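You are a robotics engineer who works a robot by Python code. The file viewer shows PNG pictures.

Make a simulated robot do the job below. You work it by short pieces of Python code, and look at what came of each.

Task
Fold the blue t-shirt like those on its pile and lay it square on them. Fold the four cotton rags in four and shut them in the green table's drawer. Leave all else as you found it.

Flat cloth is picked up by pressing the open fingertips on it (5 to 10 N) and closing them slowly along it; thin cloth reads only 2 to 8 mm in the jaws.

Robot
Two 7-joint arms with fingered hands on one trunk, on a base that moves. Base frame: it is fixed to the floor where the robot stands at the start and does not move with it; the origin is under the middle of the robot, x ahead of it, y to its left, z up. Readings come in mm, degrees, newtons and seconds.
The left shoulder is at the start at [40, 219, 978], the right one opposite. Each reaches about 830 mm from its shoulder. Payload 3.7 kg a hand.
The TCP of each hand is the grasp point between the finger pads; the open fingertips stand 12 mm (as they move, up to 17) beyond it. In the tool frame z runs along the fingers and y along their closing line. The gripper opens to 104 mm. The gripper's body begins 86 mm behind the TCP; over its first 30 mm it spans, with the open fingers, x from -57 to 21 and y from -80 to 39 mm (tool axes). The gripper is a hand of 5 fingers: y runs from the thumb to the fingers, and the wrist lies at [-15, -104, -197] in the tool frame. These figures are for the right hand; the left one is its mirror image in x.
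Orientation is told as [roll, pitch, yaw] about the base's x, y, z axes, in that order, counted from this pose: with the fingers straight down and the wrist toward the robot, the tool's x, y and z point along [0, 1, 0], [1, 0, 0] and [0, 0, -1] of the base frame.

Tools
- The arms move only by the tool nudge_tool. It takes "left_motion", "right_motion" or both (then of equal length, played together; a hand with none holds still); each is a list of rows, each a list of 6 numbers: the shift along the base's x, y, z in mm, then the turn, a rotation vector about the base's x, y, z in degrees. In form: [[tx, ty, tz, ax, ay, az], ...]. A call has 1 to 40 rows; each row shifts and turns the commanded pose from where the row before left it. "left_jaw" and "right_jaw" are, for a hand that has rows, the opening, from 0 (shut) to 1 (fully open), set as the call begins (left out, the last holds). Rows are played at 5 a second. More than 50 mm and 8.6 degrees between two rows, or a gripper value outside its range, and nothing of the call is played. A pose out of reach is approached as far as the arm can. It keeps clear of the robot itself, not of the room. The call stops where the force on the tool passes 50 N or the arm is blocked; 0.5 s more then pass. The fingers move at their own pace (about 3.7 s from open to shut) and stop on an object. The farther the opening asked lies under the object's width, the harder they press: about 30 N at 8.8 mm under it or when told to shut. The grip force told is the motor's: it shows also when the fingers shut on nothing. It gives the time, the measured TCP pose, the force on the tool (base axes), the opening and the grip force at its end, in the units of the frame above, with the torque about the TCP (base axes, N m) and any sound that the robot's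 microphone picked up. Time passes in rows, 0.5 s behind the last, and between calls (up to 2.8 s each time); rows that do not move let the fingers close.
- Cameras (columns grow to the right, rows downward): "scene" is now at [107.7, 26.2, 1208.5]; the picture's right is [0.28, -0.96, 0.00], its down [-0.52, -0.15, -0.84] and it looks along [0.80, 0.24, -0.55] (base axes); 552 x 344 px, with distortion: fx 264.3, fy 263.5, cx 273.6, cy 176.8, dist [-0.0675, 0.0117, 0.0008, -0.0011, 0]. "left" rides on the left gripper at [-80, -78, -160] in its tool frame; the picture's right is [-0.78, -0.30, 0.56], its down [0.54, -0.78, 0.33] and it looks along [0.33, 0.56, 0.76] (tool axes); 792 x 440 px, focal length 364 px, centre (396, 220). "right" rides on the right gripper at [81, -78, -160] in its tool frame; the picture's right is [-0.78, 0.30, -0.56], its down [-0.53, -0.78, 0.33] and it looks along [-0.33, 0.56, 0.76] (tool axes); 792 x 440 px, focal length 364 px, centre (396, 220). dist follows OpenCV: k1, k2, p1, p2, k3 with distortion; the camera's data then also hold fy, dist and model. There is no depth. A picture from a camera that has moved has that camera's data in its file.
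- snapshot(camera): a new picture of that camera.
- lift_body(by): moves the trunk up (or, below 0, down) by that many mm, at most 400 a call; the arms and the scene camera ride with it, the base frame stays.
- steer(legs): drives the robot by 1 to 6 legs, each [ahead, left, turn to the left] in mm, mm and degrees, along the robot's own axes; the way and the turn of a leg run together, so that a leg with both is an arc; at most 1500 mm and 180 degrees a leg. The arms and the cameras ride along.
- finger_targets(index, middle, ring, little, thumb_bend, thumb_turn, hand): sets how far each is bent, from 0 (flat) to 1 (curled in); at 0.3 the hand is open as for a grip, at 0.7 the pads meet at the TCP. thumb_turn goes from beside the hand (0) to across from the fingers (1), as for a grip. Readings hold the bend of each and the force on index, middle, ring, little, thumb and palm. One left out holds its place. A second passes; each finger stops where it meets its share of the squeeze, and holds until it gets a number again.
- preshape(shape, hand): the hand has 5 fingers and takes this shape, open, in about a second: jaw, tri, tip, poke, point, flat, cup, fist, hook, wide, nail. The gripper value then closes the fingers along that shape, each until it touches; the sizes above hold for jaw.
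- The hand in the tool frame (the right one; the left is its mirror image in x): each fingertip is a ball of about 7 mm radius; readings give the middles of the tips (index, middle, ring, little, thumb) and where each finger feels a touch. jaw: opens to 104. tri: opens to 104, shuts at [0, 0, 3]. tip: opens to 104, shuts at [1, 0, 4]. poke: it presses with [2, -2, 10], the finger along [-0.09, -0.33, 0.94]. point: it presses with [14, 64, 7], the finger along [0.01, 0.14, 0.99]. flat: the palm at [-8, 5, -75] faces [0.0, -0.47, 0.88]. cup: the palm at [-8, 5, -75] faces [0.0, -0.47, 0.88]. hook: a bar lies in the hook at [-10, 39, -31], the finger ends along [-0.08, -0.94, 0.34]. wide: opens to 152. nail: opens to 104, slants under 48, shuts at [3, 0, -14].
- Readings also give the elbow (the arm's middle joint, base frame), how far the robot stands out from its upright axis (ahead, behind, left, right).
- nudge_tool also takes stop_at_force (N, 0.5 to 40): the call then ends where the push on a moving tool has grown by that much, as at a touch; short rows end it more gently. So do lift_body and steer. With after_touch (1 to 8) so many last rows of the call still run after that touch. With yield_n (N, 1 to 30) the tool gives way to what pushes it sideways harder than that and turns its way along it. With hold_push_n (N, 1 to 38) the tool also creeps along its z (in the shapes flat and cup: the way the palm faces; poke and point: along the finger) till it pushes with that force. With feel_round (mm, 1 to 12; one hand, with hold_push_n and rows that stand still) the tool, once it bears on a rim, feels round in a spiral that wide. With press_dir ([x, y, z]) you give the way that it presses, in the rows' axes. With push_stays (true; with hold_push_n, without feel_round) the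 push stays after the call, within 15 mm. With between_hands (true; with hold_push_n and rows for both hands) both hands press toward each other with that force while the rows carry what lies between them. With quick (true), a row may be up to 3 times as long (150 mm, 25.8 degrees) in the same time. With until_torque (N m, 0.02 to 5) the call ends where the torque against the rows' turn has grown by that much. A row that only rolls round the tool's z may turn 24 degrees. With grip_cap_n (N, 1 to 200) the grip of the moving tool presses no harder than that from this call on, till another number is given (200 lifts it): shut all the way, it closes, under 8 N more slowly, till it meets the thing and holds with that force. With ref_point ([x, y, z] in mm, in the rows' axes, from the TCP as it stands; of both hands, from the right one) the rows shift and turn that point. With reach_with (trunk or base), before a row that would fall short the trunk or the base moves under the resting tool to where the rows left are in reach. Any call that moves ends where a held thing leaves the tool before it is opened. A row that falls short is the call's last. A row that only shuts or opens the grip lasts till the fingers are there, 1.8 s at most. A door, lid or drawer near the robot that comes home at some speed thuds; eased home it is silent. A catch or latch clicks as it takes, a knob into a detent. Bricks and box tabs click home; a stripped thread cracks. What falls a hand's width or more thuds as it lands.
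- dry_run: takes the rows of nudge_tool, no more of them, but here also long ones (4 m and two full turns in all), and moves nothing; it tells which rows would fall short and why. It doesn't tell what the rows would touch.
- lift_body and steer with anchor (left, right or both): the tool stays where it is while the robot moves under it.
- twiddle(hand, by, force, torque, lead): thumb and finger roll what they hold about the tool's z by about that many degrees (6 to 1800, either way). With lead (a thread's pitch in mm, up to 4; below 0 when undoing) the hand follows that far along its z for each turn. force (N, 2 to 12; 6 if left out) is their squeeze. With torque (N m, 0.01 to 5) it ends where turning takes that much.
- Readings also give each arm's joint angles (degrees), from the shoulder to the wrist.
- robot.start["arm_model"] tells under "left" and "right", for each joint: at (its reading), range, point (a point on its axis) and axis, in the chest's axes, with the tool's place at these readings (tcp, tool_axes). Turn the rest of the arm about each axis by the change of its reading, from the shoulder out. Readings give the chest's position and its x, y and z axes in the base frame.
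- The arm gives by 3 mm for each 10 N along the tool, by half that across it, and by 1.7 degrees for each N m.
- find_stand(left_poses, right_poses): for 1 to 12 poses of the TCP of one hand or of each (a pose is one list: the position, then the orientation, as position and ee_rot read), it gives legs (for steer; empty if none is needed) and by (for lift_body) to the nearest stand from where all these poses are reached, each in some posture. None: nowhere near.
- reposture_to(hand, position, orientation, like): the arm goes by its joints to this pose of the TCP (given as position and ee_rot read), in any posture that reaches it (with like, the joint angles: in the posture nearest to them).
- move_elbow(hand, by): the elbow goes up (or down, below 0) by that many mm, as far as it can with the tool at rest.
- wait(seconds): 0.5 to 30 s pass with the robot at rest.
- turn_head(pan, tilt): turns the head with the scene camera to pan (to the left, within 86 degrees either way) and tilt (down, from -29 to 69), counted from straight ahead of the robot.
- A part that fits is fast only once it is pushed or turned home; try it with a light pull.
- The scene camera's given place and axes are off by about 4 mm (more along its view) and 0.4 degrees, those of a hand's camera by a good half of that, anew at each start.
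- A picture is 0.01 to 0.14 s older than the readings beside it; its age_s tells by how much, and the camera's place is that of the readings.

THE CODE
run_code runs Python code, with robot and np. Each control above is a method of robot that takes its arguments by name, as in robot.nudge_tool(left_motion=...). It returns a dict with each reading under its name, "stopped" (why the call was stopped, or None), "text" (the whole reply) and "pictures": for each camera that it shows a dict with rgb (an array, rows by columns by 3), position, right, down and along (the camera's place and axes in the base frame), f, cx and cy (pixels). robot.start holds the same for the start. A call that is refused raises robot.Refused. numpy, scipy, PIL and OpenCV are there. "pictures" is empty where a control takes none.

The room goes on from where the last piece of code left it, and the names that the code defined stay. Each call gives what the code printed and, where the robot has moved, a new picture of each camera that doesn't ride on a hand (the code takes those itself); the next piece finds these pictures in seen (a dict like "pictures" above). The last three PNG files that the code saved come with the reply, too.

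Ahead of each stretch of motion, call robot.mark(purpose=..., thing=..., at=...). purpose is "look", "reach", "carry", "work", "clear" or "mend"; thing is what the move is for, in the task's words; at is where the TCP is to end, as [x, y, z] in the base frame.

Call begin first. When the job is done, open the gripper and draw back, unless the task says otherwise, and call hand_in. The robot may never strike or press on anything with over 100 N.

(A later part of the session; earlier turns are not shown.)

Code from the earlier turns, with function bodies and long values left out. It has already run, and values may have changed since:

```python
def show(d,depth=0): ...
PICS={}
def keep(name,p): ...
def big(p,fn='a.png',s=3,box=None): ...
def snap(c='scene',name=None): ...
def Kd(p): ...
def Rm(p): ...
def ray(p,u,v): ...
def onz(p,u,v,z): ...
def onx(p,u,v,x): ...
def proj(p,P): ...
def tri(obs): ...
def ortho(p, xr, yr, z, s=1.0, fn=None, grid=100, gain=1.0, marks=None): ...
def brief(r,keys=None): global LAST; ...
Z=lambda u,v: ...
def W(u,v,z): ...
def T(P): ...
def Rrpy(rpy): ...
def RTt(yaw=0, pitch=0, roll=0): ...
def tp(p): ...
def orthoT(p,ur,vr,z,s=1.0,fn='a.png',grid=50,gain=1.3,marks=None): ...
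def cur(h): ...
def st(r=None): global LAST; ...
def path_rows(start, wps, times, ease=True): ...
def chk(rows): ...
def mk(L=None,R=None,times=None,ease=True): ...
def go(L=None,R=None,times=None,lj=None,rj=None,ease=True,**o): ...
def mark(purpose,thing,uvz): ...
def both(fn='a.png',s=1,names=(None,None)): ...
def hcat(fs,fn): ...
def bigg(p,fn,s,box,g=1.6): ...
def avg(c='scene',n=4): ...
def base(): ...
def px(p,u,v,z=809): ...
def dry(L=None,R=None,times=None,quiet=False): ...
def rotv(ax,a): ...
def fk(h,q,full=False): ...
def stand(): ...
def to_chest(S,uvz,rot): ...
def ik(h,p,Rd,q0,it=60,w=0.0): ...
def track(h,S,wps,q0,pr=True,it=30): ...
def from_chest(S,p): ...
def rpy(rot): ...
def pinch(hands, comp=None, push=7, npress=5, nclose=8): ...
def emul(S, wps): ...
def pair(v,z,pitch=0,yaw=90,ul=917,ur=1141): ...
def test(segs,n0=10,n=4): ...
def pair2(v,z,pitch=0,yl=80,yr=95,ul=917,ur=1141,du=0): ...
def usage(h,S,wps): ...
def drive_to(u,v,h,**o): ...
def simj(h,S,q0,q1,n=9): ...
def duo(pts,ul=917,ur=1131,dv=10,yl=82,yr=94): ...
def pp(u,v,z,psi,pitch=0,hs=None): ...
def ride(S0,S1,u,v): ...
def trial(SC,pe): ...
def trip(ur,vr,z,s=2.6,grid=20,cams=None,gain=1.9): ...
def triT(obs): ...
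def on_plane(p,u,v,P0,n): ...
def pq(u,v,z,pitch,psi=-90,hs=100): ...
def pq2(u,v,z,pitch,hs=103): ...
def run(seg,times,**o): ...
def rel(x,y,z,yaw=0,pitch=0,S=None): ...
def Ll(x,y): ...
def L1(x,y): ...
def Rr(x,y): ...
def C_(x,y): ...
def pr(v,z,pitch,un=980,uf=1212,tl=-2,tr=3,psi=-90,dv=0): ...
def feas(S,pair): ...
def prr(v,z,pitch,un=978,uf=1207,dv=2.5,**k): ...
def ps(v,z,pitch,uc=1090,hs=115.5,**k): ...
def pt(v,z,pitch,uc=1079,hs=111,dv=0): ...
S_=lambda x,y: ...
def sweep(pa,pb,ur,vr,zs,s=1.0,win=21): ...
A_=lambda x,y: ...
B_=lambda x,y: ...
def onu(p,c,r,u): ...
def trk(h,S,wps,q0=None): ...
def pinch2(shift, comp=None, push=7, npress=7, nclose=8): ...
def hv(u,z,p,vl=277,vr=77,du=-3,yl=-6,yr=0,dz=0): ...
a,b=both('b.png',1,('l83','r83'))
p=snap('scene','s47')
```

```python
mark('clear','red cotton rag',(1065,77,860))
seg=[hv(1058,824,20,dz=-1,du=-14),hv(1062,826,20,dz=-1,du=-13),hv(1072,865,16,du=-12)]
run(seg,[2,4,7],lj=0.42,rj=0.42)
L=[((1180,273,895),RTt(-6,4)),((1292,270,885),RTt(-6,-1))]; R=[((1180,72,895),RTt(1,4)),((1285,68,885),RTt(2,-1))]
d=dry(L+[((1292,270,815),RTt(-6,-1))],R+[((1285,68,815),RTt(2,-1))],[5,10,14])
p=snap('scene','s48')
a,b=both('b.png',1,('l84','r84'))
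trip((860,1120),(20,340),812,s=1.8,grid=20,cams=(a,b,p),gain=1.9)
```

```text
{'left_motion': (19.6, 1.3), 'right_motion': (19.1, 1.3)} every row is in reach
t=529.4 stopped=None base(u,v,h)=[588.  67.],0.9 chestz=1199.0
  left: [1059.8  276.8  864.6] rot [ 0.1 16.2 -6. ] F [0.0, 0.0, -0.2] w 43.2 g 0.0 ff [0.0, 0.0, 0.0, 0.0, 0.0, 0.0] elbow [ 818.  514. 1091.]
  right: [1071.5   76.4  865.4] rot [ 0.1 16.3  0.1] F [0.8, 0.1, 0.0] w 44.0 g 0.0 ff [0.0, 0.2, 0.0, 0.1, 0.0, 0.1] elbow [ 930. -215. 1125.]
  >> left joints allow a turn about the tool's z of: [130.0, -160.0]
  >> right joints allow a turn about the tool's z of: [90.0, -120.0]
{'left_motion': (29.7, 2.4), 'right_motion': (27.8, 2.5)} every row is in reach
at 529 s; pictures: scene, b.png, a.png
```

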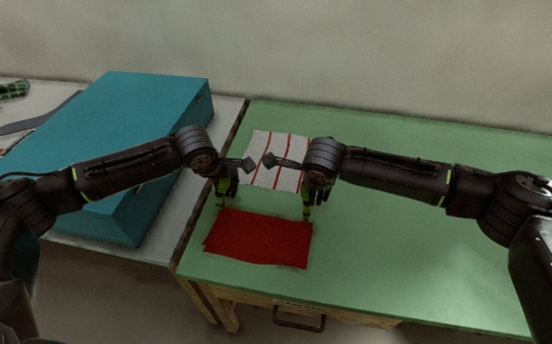

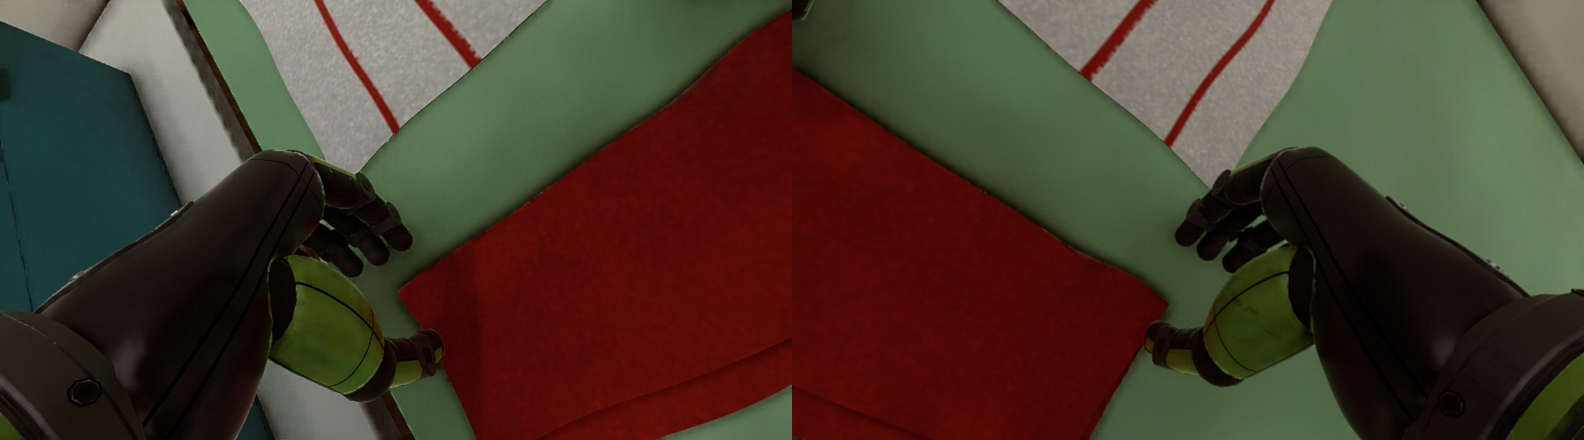

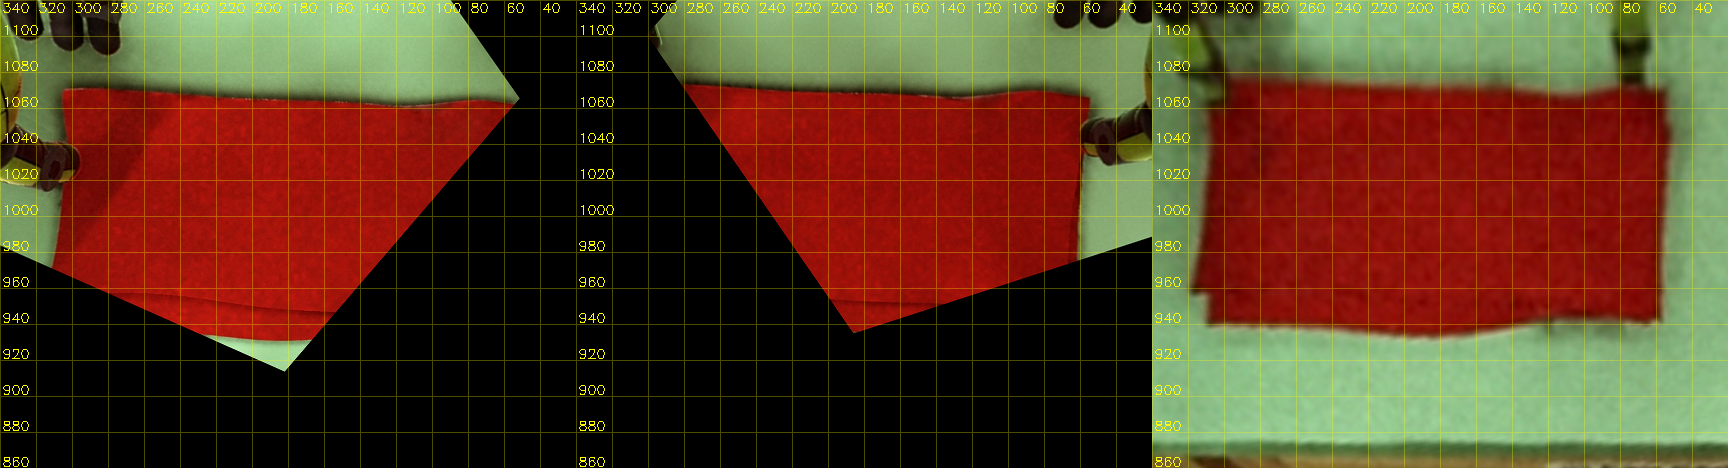

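```python
L=[((1180,273,885),RTt(-6,5)),((1280,271,850),RTt(-6,0)),((1292,270,826),RTt(-6,-1))]; R=[((1180,72,885),RTt(1,5)),((1273,69,850),RTt(2,0)),((1285,68,827),RTt(2,-1))]
d=dry(L,R,[4,8,11]); assert 'every row is in reach' in d['text']
mark('reach','striped cotton rag',(1285,68,827))
go(L,R,[4,8,11])
a,b=both('b.png',1,('l85','r85'))
trip((1140,1460),(20,340),808,s=2.4,grid=20,cams=(a,b),gain=1.4)
print(LAST['left_joint angles'],LAST['right_joint angles'])
```

```text
{'left_motion': (33.5, 2.8), 'right_motion': (30.2, 2.8)} every row is in reach
t=532.7 stopped=None base(u,v,h)=[588.  67.],0.9 chestz=1198.0
  left: [1292.   269.8  826.5] rot [ 0.2 -1.  -6. ] F [0.1, 0.4, -0.5] w 43.2 g 0.1 ff [0.0, 0.0, 0.0, 0.0, 0.0, 0.0] elbow [ 905.  372. 1080.]
  right: [1286.9   68.7  826.7] rot [-0.2 -1.1  1.7] F [0.0, 0.5, 0.2] w 44.0 g 0.2 ff [0.0, 0.1, 0.0, 0.0, 0.1, 0.0] elbow [ 923.  -76. 1105.]
  >> left joints allow a turn about the tool's z of: [10.0, -50.0]
  >> right joints allow a turn about the tool's z of: [0.0, -20.0]
[65.9, 17.7, -68.6, 40.1, 53.0, -44.2, 19.1] [72.3, -8.9, -89.0, 19.7, 54.4, -43.2, 42.9]
at 533 s; pictures: scene, b.png, a.png
```

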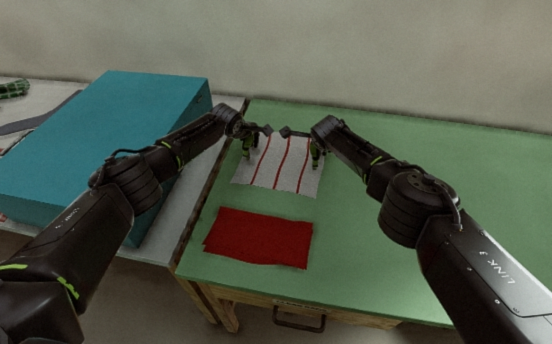

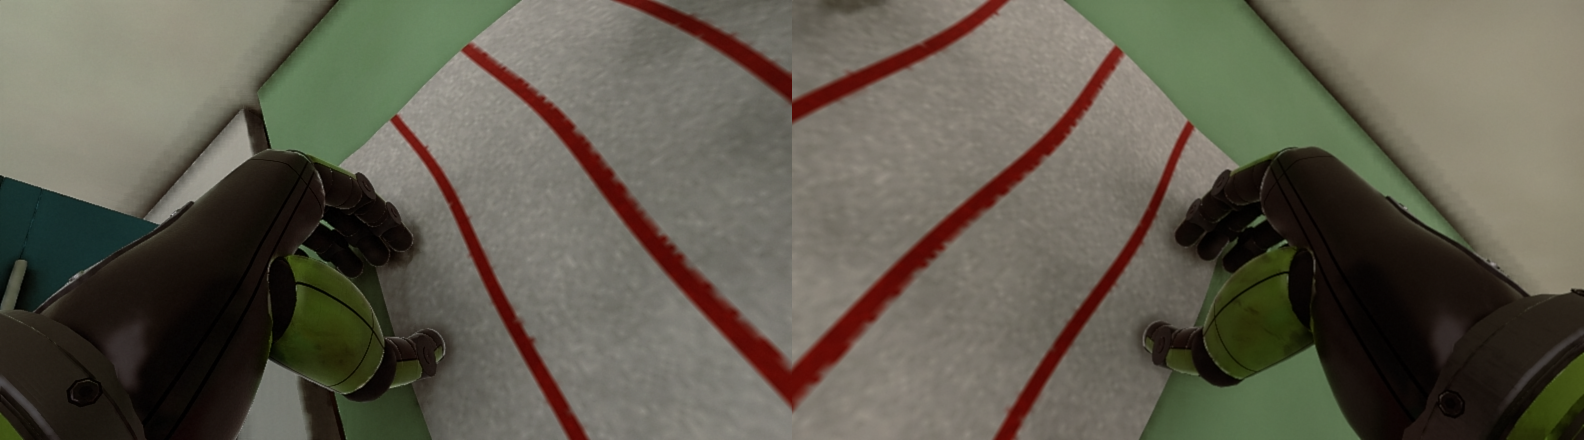

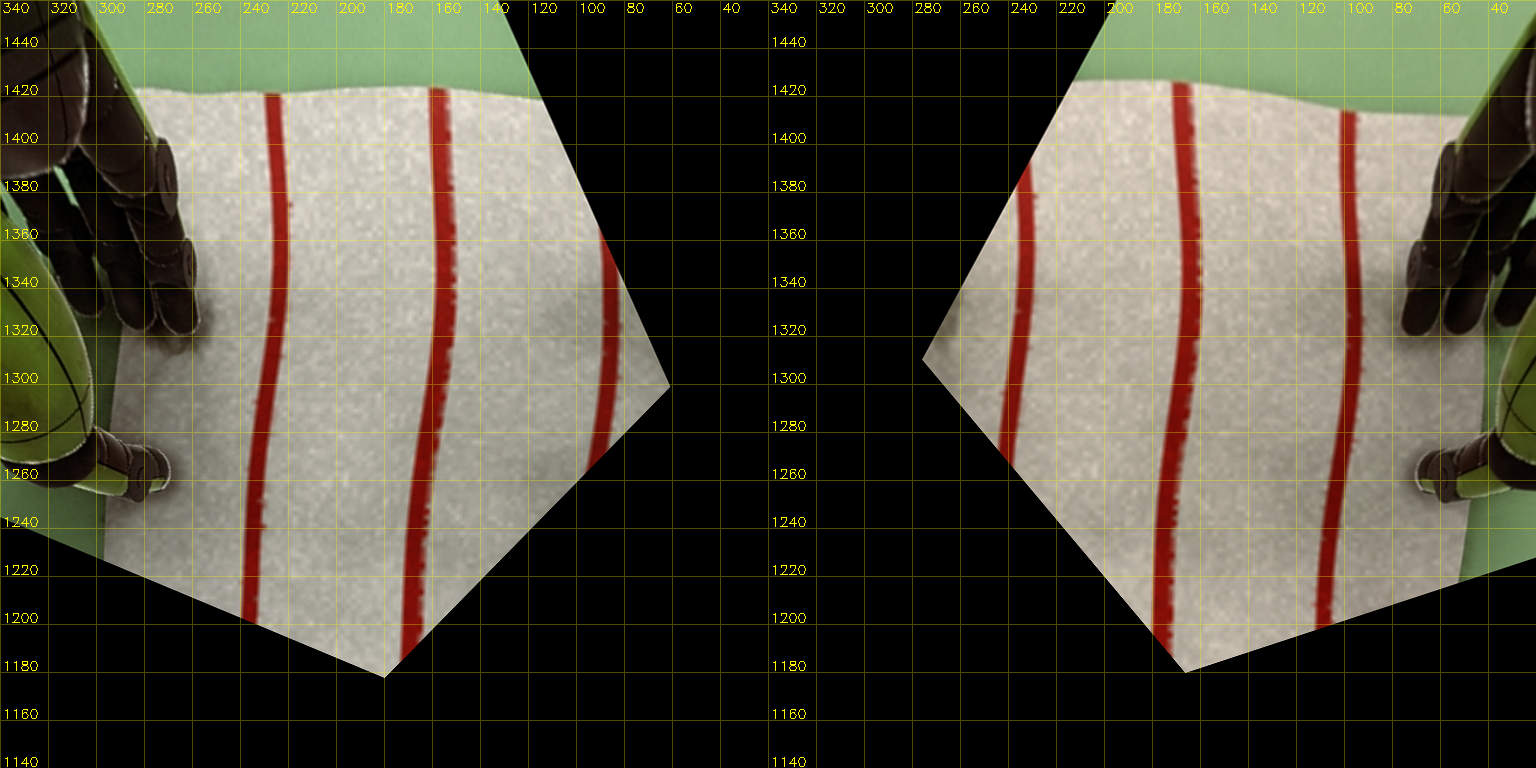

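```python
mark('reach','striped cotton rag',(1284,68,817))
pinch2({'left':(4,-1),'right':(-3,0)},nclose=10)
mark('work','striped cotton rag',(1265,68,950))
def hw(u,v,z,p,du=8,yl=-6,yr=2,hs=101): return (((u+du,v+hs,z),RTt(yl,p)),((u,v-hs,z),RTt(yr,p)))
run([hw(1282,169.5,860,-1,du=11),hw(1270,168,935,-1,du=10),hw(1235,150,970,0,du=8)],[4,8,11])
a,b=both('b.png',1,('l86','r86'))
```

```text
t=534.2 stopped=None base(u,v,h)=[588.  67.],0.9 chestz=1198.0
  left: [1296.4  267.9  815.5] rot [ 0.1 -1.  -5.9] F [-0.8, -0.3, 7.3] w 43.6 g 0.1 ff [0.1, 0.0, 0.1, 0.0, 0.0, 0.0] elbow [ 909.  352. 1079.]
  right: [1283.3   69.1  814.4] rot [-0.1 -1.   1.7] F [0.5, 0.6, 6.5] w 44.0 g 0.1 ff [0.1, 0.0, 0.1, 0.0, 0.0, 0.0] elbow [ 915.  -57. 1100.]
  >> left joints allow a turn about the tool's z of: [10.0, -40.0]
  >> right joints allow a turn about the tool's z of: [0.0, -10.0]
t=538.7 stopped=None base(u,v,h)=[588.  67.],0.9 chestz=1197.9
  left: [1297.   267.8  817. ] rot [-0.1 -1.2 -6. ] F [-0.6, -0.7, 6.6] w 0.0 g 29.6 ff [0.1, 0.0, 0.0, 0.0, 0.1, 0.0] elbow [ 909.  353. 1079.]
  right: [1283.4   69.6  813.5] rot [ 0.  -1.3  1.8] F [-1.7, 1.2, 8.1] w 0.0 g 29.1 ff [0.0, 0.0, 0.1, 0.0, 0.0, 0.0] elbow [ 914.  -55. 1099.]
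  >> left joints allow a turn about the tool's z of: [10.0, -40.0]
  >> right joints allow a turn about the tool's z of: [0.0, -10.0]
{'left_motion': (20.9, 0.3), 'right_motion': (20.7, 0.3)} every row is in reach
t=541.4 stopped=None base(u,v,h)=[588.  67.],0.9 chestz=1197.3
  left: [1241.   250.1  966.5] rot [ 0.1 -0.3 -6.1] F [0.1, -2.8, -0.9] w 0.0 g 29.7 ff [0.0, 0.0, 0.0, 0.0, 0.1, 0.0] elbow [ 892.  438. 1124.]
  right: [1232.6   47.5  966.4] rot [ 0.1 -0.2  1.8] F [0.3, 3.6, 0.1] w 0.0 g 29.5 ff [0.0, 0.1, 0.1, 0.0, 0.0, 0.0] elbow [ 940. -200. 1170.]
  >> left joints allow a turn about the tool's z of: [60.0, -80.0]
  >> right joints allow a turn about the tool's z of: [60.0, -70.0]
at 542 s; pictures: scene, b.png
```

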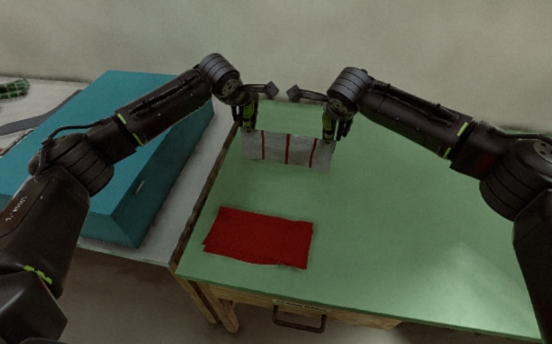

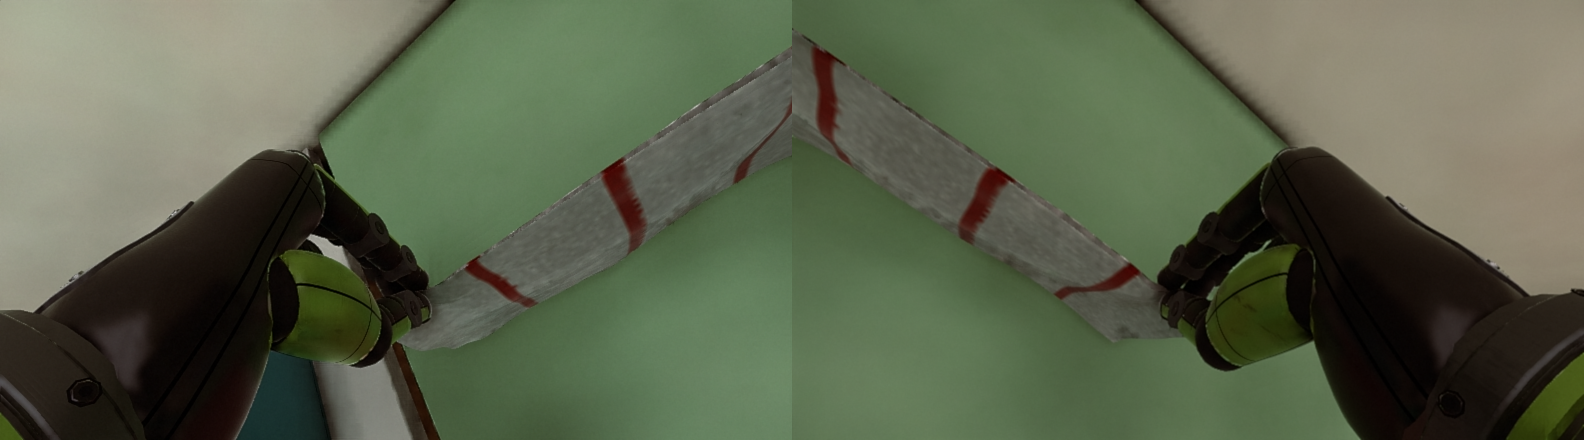

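```python
k=dict(du=0,yl=-7,yr=3,hs=99)
seg1=[hw(1130,-20,985,4,**dict(k,du=4)),hw(1000,-120,975,10,**k),hw(935,-135,945,14,**k)]
seg2=[hw(950,-135,912,16,**k),hw(992,-135,866,18,**k),hw(1030,-135,835,20,**k),hw(1046,-135,824,20,**k)]
mark('work','striped cotton rag',(1046,-234,824))
run(seg1+seg2,[6,11,16,20,24,28,31])
a,b=both('b.png',1,('l87','r87'))
p=snap('scene','s49')
trip((860,1120),(-300,30),812,s=1.8,grid=20,cams=(a,b,p),gain=1.4)
```

```text
{'left_motion': (38.6, 1.2), 'right_motion': (37.8, 1.2)} every row is in reach
t=548.9 stopped=None base(u,v,h)=[588.  67.],0.9 chestz=1198.0
  left: [1046.7  -35.7  823.6] rot [ 0.2 20.3 -6.7] F [0.1, -0.2, -0.3] w 0.0 g 29.7 ff [0.0, 0.0, 0.0, 0.0, 0.1, 0.0] elbow [ 916.  257. 1083.]
  right: [1046.7 -234.7  823.4] rot [ 0.1 20.1  3.1] F [0.5, 0.3, 0.3] w 0.0 g 29.9 ff [0.0, 0.1, 0.0, 0.1, 0.0, 0.0] elbow [ 793. -415. 1144.]
  >> left joints allow a turn about the tool's z of: [90.0, -40.0]
  >> right joints allow a turn about the tool's z of: [150.0, -120.0]
at 549 s; pictures: scene, b.png, a.png
```

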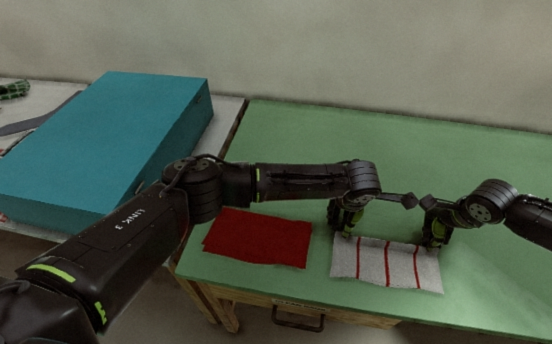

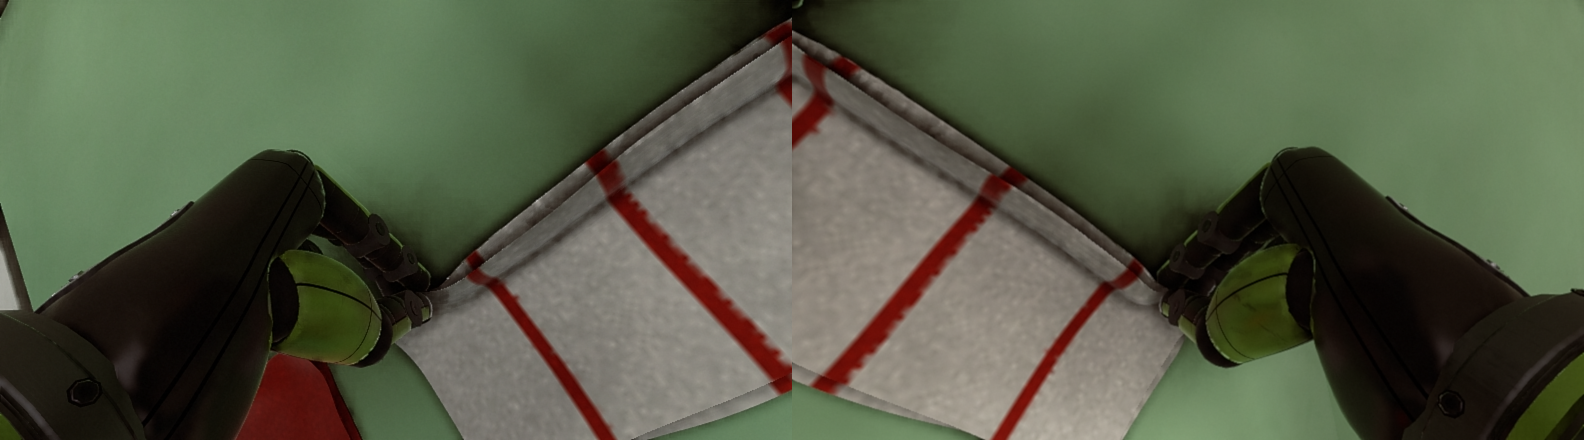

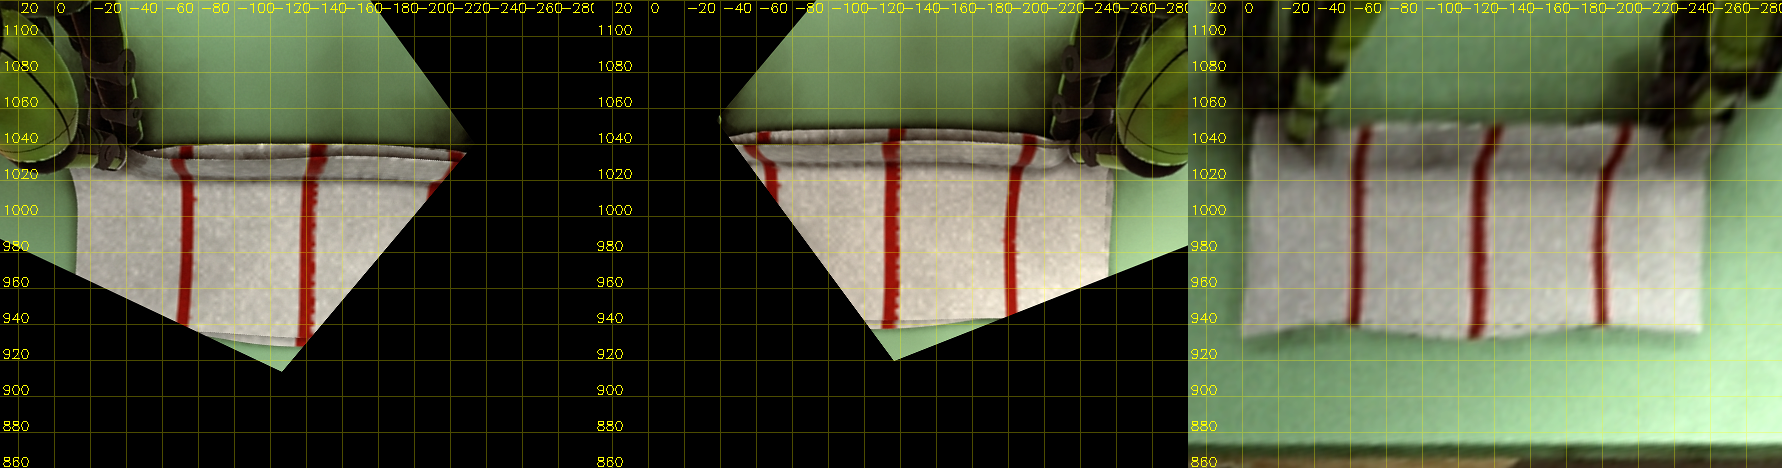

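```python
p=PICS['s44']; s0=PICS['s0']; s1=PICS['s1']; l=PICS['l82']; r_=PICS['r82']
# posts' roots and bar corners
print('L root',triT([(p,255+215/10,280+255/10),(s0,225+542/8,135+330/8),(s1,297/3,748/3)]))
print('R root',triT([(p,255+690/10,280+348/10),(s0,225+820/8,135+360/8),(s1,425/3,711/3)]))
print('L corner',triT([(p,255+200/10,280+405/10),(s0,225+535/8,135+377/8),(s1,298/3,765/3),(r_,993-792,350)]))
print('R corner',triT([(p,255+668/10,280+495/10),(s0,225+815/8,135+410/8),(s1,428/3,728/3),(r_,1092-792,392)]))
for S in [(385,60,0,1198),(385,60,0,1120)]:
    print(S)
    trk('right',S,[((1000,-130,860),RTt(45,0)),((1000,-130,817),RTt(90,0)),((770,20,830),RTt(90,-10)),((770,-90,690),RTt(90,-20))],[43,54,-73,120,21,-70,72])
    trk('left',S,[((1005,185,860),RTt(-45,0)),((1005,185,817),RTt(-90,0)),((770,90,830),RTt(-90,-10)),((770,200,690),RTt(-90,-20))],[43,54,-73,120,21,-70,72])
for S in [(385,60,0,1198),(385,200,0,1198),(385,260,0,1120)]:
    print(S)
    trk('right',S,[((833,58,710),RTt(0,-25)),((720,58,710),RTt(0,-25)),((618,58,710),RTt(0,-25))],[43,54,-73,120,21,-70,72])
```

```text
L root (array([878., 115., 704.]), [array([-0.1, -0.1]), array([0.6, 0.8]), array([-0.9, -0.6])])
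R root (array([877.,  -5., 707.]), [array([ 0.3, -0.1]), array([0.5, 0.7]), array([-1. , -0.3])])
L corner (array([841., 113., 707.]), [array([-0.6,  0.3]), array([0.4, 0.1]), array([-1.3,  0.4]), array([ 4.2, -0. ])])
R corner (array([842.,  -3., 706.]), [array([0.4, 0.4]), array([-0. ,  0.3]), array([-1.7,  0.7]), array([4.1, 0. ])])
(385, 60, 0, 1198)
r [1000 -130  860] [ 64.  36. -70.  66.  83. -50. -24.] err 0 0 elbow [ 669. -330. 1088.] wrist [ 937. -214. 1057.]
r [1000 -130  817] [ 67.  16. -58.  22.  96. -78. -95.] err 15 1 elbow [ 713. -230. 1087.] wrist [ 998. -231. 1018.]
r [770  20 830] [ 40.  38. -60. 103.  84. -56. -46.] err 0 0 elbow [ 597. -343. 1005.] wrist [ 785. -117. 1006.]
r [770 -90 690] [ 19.  35. -39.  72. 103. -64. -97.] err 0 0 elbow [ 524. -331.  950.] wrist [ 785. -256.  840.]
l [1005  185  860] [ 65.  29. -72.  65.  77. -50. -15.] err 0 0 elbow [ 688.  414. 1085.] wrist [ 942.  269. 1057.]
l [1005  185  817] [ 71.   3. -58.   5.  95. -76. -99.] err 13 0 elbow [ 728.  278. 1107.] wrist [1007.  288. 1016.]
l [770  90 830] [ 167.  -20.  -59.    5.   95. -112. -169.] err 810 146 elbow [ 479.  154. 1486.] wrist [ 538.   49. 1754.]
l [770 200 690] [ 165.  -20.  -90.    5.   66. -108. -169.] err 1020 145 elbow [ 497.  151. 1481.] wrist [ 566.   45. 1746.]
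(385, 60, 0, 1120)
r [1000 -130  860] [ 71.  38. -68.  71.  84. -59. -18.] err 0 0 elbow [ 673. -341. 1042.] wrist [ 937. -214. 1057.]
r [1000 -130  817] [ 74.  17. -58.  24.  96. -85. -90.] err 0 0 elbow [ 723. -235. 1044.] wrist [1015. -234. 1014.]
r [770  20 830] [ 48.  41. -59. 110.  88. -61. -36.] err 0 0 elbow [ 618. -354.  962.] wrist [ 785. -117. 1006.]
r [770 -90 690] [ 21.  44. -41.  88. 106. -62. -84.] err 0 0 elbow [ 523. -371.  905.] wrist [ 785. -256.  840.]
l [1005  185  860] [ 72.  31. -69.  70.  78. -58. -11.] err 0 0 elbow [ 694.  425. 1039.] wrist [ 942.  269. 1057.]
l [1005  185  817] [ 74.  11. -58.  23.  95. -81. -85.] err 0 0 elbow [ 730.  320. 1044.] wrist [1020.  289. 1014.]
l [770  90 830] [ 49.  39. -60. 110.  86. -61. -35.] err 0 0 elbow [623. 467. 959.] wrist [ 785.  227. 1006.]
l [770 200 690] [ 22.  44. -42.  88. 105. -61. -83.] err 0 0 elbow [526. 487. 904.] wrist [785. 366. 840.]
(385, 60, 0, 1198)
r [833  58 710] [ 20.  14. -72.  87. -40. -66.  87.] err 0 0 elbow [ 535. -218.  907.] wrist [655.  43. 845.]
r [720  58 710] [ -1.  15. -66. 100. -57. -67.  83.] err 0 0 elbow [ 426. -223.  887.] wrist [542.  43. 845.]
r [618  58 710] [-17.  16. -68. 104. -72. -69.  86.] err 0 0 elbow [ 343. -228.  899.] wrist [440.  43. 845.]
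(385, 200, 0, 1198)
r [833  58 710] [ 16.  36. -67.  99. -37. -56.  91.] err 0 0 elbow [ 506. -190.  943.] wrist [655.  43. 845.]
r [720  58 710] [ -4.  39. -61. 111. -52. -60.  92.] err 0 0 elbow [ 415. -204.  940.] wrist [542.  43. 845.]
r [618  58 710] [-19.  41. -64. 116. -68. -65.  99.] err 0 0 elbow [ 351. -213.  957.] wrist [440.  43. 845.]
(385, 260, 0, 1120)
r [833  58 710] [ 20.  51. -65. 115. -25. -58.  88.] err 0 0 elbow [ 504. -196.  923.] wrist [655.  43. 845.]
r [720  58 710] [ -2.  56. -60. 129. -42. -64.  91.] err 0 0 elbow [ 426. -213.  929.] wrist [542.  43. 845.]
r [618  58 710] [-19.  59. -65. 134. -62. -70.  99.] err 0 0 elbow [ 374. -223.  950.] wrist [440.  43. 845.]
at 549 s; pictures: none, as the robot has not moved
```

```python
for S in [(390,300,0,1198),(390,300,0,1130),(390,240,0,1130),(380,180,0,1130),(390,340,0,1130)]:
    print(S)
    w=emul(S,[((800,55,900),RTt(0,-20)),((841,55,706),RTt(0,-30)),((780,55,706),RTt(0,-30)),((720,55,706),RTt(0,-25)),((660,55,706),RTt(0,-15)),((610,55,706),RTt(0,-8))])
    lw=emul(S,[((850,S[1]+250,1000),RTt(-30,0))]*6)
    d=dry(lw,w,[10,16,18,20,22,24])
```

```text
(390, 300, 0, 1198)
{'left_motion': (64.0, 3.0), 'right_motion': (47.7, 5.0)} every row is in reach
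(390, 300, 0, 1130)
{'left_motion': (69.5, 3.0), 'right_motion': (47.7, 5.0)} every row is in reach
(390, 240, 0, 1130)
{'left_motion': (69.5, 3.0), 'right_motion': (47.7, 5.0)} every row is in reach
(380, 180, 0, 1130)
{'left_motion': (69.5, 3.0), 'right_motion': (49.7, 5.0)} every row is in reach
(390, 340, 0, 1130)
{'left_motion': (69.5, 3.0), 'right_motion': (47.7, 5.0)} every row is in reach
at 549 s; pictures: scene
```

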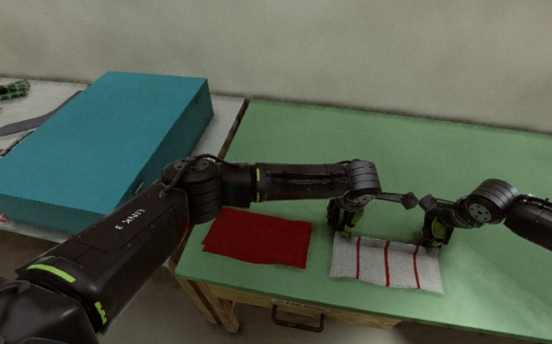

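```python
for S in [(385,60,0,1198),(385,120,0,1198),(385,180,0,1198),(385,120,0,1130),(385,180,0,1130),(385,240,0,1130)]:
    print(S)
    w=emul(S,[((800,55,900),RTt(0,-20)),((841,55,706),RTt(0,-25)),((780,55,706),RTt(0,-25)),((720,55,706),RTt(0,-22)),((660,55,706),RTt(0,-20)),((615,55,706),RTt(0,-20))])
    lw=emul(S,[((850,S[1]+250,1000),RTt(-30,0))]*6)
    d=dry(lw,w,[10,16,18,20,22,24])
print('--- striped from back stands')
for S in [(385,60,0,1120),(385,120,0,1100),(395,0,0,1120)]:
    print(S)
    w=emul(S,[((950,-130,900),RTt(45,0)),((1000,-130,816),RTt(90,0)),((960,-100,960),RTt(90,0)),((780,20,850),RTt(90,-10)),((780,-90,690),RTt(90,-20))])
    lw=emul(S,[((800,S[1]+350,1000),RTt(-30,0))]*5)
    d=dry(lw,w,[10,16,20,26,32])
```

```text
(385, 60, 0, 1198)
{'left_motion': (64.0, 3.0), 'right_motion': (53.6, 4.0)} every row is in reach
(385, 120, 0, 1198)
{'left_motion': (64.0, 3.0), 'right_motion': (47.7, 4.0)} every row is in reach
(385, 180, 0, 1198)
{'left_motion': (64.0, 3.0), 'right_motion': (47.7, 4.0)} every row is in reach
(385, 120, 0, 1130)
{'left_motion': (69.5, 3.0), 'right_motion': (56.0, 4.0)} every row is in reach
(385, 180, 0, 1130)
{'left_motion': (69.5, 3.0), 'right_motion': (49.9, 4.0)} every row is in reach
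(385, 240, 0, 1130)
{'left_motion': (69.5, 3.0), 'right_motion': (47.7, 4.0)} every row is in reach
--- striped from back stands
(385, 60, 0, 1120)
{'left_motion': (84.2, 3.0), 'right_motion': (53.4, 7.5)} every row is in reach
(385, 120, 0, 1100)
{'left_motion': (85.8, 3.0), 'right_motion': (53.4, 7.5)} every row is in reach
(395, 0, 0, 1120)
{'left_motion': (84.3, 3.0), 'right_motion': (53.4, 7.5)} every row is in reach
at 549 s; pictures: scene
```

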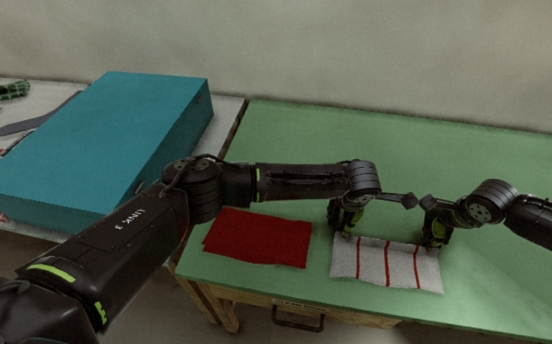

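```python
for S in [(385,90,0,1120),(385,90,0,1198)]:
    print(S)
    w=emul(S,[((800,55,900),RTt(0,-20)),((841,55,706),RTt(0,-25)),((700,55,706),RTt(0,-20)),((400,55,706),RTt(0,-20))])
    lw=emul(S,[((850,S[1]+250,1000),RTt(-30,0))]*4)
    d=dry(lw,w,[5,10,15,40])
    rows=np.array(mk(None,w,[5,10,15,40])['right_motion'])[:,:3].cumsum(0)+cur('right')[0]
    print([ (i+1,int(T(x)[0]-stand()[0])) for i,x in enumerate(rows)][14:])
```

```text
(385, 90, 0, 1120)
{'left_motion': (130.5, 6.0), 'right_motion': (100.6, 8.0)} right hand would fall short: row 21, 22, 23, 24, 25, 26, 27, 28, 29, 30, 31, 32, 33, 34, 35, 36, 37, 38, 39, 40 (row 21: the arm would meet the robot's body; short by 9.0 mm and 0.0 degrees; no clear posture reaches the last pose from here; it does with the base 0.0 mm ahead and 100.0 to the left; with reach_with the robot looks for a place from which the rows are in reach)
[(15, 315), (16, 297), (17, 278), (18, 260), (19, 242), (20, 225), (21, 207), (22, 191), (23, 174), (24, 158), (25, 143), (26, 128), (27, 114), (28, 101), (29, 88), (30, 76), (31, 65), (32, 55), (33, 46), (34, 38), (35, 31), (36, 26), (37, 21), (38, 18), (39, 16), (40, 15)]
(385, 90, 0, 1198)
{'left_motion': (118.7, 6.0), 'right_motion': (89.3, 8.0)} right hand would fall short: row 25, 26, 27, 28, 29, 30, 31, 32, 33, 34, 35, 36, 37, 38, 39, 40 (row 25: the arm would meet the robot's body; short by 18.0 mm and 0.0 degrees; no clear posture reaches the last pose from here; it does with the base 0.0 mm ahead and 100.0 to the left; with reach_with the robot looks for a place from which the rows are in reach)
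[(15, 315), (16, 297), (17, 278), (18, 260), (19, 242), (20, 225), (21, 207), (22, 191), (23, 174), (24, 158), (25, 143), (26, 128), (27, 114), (28, 101), (29, 88), (30, 76), (31, 65), (32, 55), (33, 46), (34, 38), (35, 31), (36, 26), (37, 21), (38, 18), (39, 16), (40, 15)]
at 549 s; pictures: scene
```

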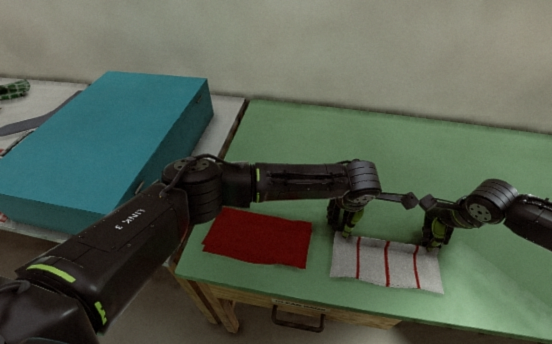

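```python
k=dict(du=0,yl=-7,yr=3,hs=99)
s1=hw(1048,-135,824,20,**k); s2=hw(1053,-135,826,20,**k); s3=hw(1062,-135,868,16,**k)
L=[s1[0],s2[0],s3[0],((1035,80,900),RTt(-48,6)),((1003,172,862),RTt(-86,0)),((1000,181,828),RTt(-90,-1))]
R=[s1[1],s2[1],s3[1],((1040,-232,895),RTt(2,5)),((1015,-225,905),RTt(0,-5)),((1010,-222,905),RTt(0,-8))]
tt=[2,4,7,14,21,24]
d=dry(L,R,tt); assert 'every row is in reach' in d['text']
mark('reach','red cotton rag',(1000,181,828))
go(L,R,tt,lj=0.5,rj=0.4)
a,b=both('b.png',1,('l88','r88'))
p=snap('scene','s50')
trip((860,1120),(20,340),812,s=2.4,grid=20,cams=(a,p),gain=1.9)
orthoT(p,(860,1120),(-300,30),812,2.4,'c.png',grid=20)
```

```text
{'left_motion': (22.8, 6.0), 'right_motion': (18.8, 1.6)} every row is in reach
t=554.9 stopped=None base(u,v,h)=[588.  67.],0.9 chestz=1198.9
  left: [1000.2  182.5  827.4] rot [  0.   -0.6 -90. ] F [0.0, -0.1, -0.6] w 52.8 g 0.0 ff [0.0, 0.1, 0.0, 0.0, 0.0, 0.0] elbow [ 831.  507. 1100.]
  right: [1009.7 -221.4  905.4] rot [-0.1 -7.7  0. ] F [0.4, 0.5, -0.1] w 42.4 g 0.1 ff [0.0, 0.0, 0.0, 0.1, 0.1, 0.1] elbow [ 702. -457. 1168.]
  >> left joints allow a turn about the tool's z of: [150.0, -180.0]
  >> right joints allow a turn about the tool's z of: [100.0, -30.0]
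at 555 s; pictures: scene, b.png, a.png, c.png
```

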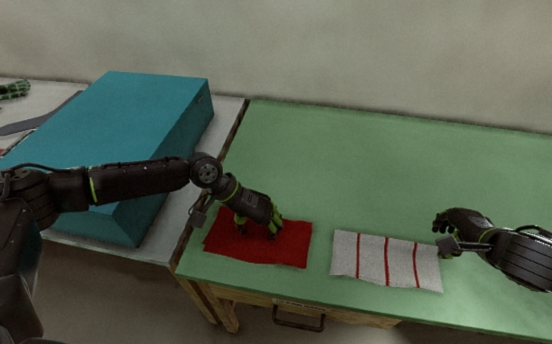

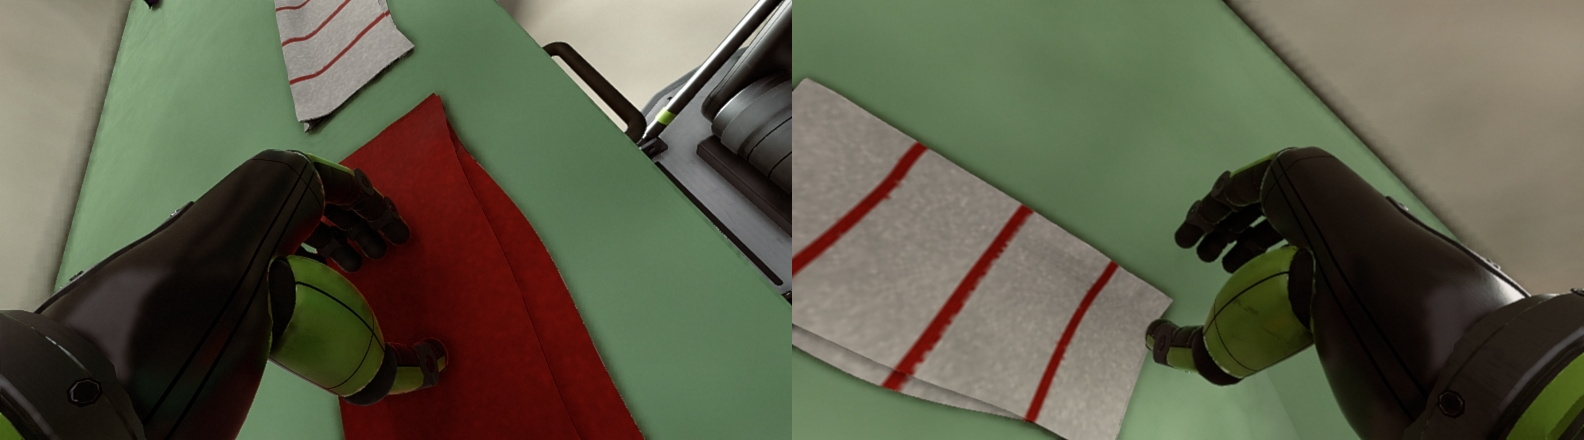

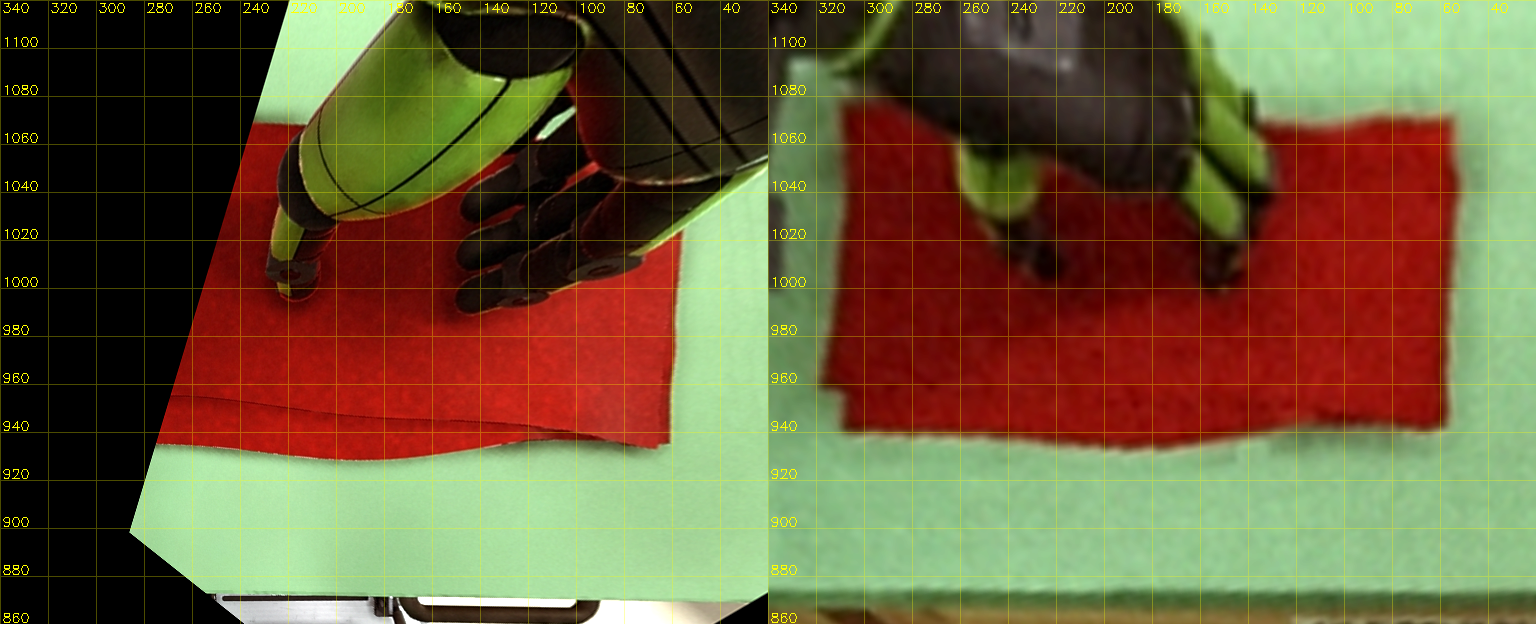

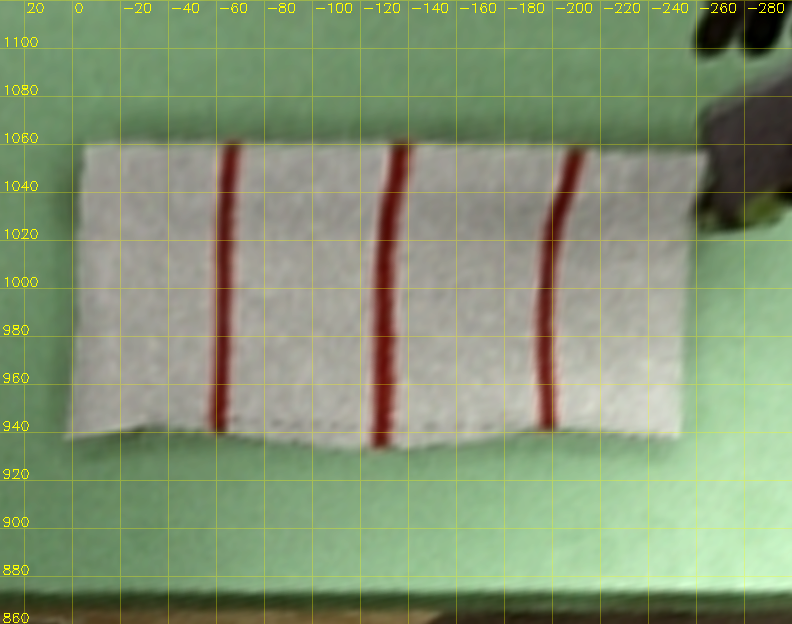

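```python
mark('reach','red cotton rag',(1000,181,818))
pinch2({'left':(0,-1)},nclose=12,push=8)
mark('work','red cotton rag',(1000,181,890))
go([((1000,181,890),RTt(-90,0))],None,[7])
a=snap('left','l89'); p=snap('scene','s51')
bigg(a,'b.png',2,(0,0,792,440),1.9); bigg(p,'a.png',6,(170,150,370,300),1.6)
```

```text
t=556.5 stopped=None base(u,v,h)=[588.  67.],0.9 chestz=1198.7
  left: [1000.6  180.4  815.7] rot [  0.2  -0.7 -90. ] F [-1.9, 1.0, 9.7] w 52.0 g 0.1 ff [0.0, 0.1, 0.0, 0.1, 0.0, 0.1] elbow [ 832.  503. 1093.]
  right: [1009.3 -221.4  905.4] rot [-0.1 -7.7  0.1] F [-0.1, 0.4, -0.2] w 42.4 g 0.2 ff [0.0, 0.0, 0.1, 0.1, 0.0, 0.1] elbow [ 704. -456. 1168.]
  >> left joints allow a turn about the tool's z of: [150.0, -180.0]
t=561.3 stopped=None base(u,v,h)=[588.  67.],0.9 chestz=1198.7
  left: [1001.4  180.7  816.1] rot [  0.2  -0.9 -90. ] F [-0.9, 1.2, 7.9] w 0.0 g 30.3 ff [0.1, 0.0, 0.0, 0.0, 0.0, 0.1] elbow [ 831.  503. 1093.]
  right: [1009.5 -221.3  905.5] rot [-0.1 -7.7  0.1] F [0.2, 0.5, 0.0] w 42.4 g 0.0 ff [0.0, 0.0, 0.0, 0.1, 0.0, 0.0] elbow [ 703. -457. 1168.]
  >> left joints allow a turn about the tool's z of: [150.0, -180.0]
t=563.1 stopped=None base(u,v,h)=[588.  67.],0.9 chestz=1198.8
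  left: [998.4 181.2 885.3] rot [ -0.1   0.3 -90.2] F [0.0, -0.4, -0.3] w 0.0 g 30.1 ff [0.0, 0.0, 0.0, 0.1, 0.0, 0.0] elbow [ 833.  514. 1123.]
  right: [1009.8 -221.5  905.4] rot [-0.1 -7.7  0. ] F [0.2, 0.6, -0.2] w 42.4 g 0.1 ff [0.1, 0.1, 0.0, 0.0, 0.0, 0.0] elbow [ 702. -457. 1168.]
  >> left joints allow a turn about the tool's z of: [150.0, -180.0]
at 563 s; pictures: scene, b.png, a.png
```

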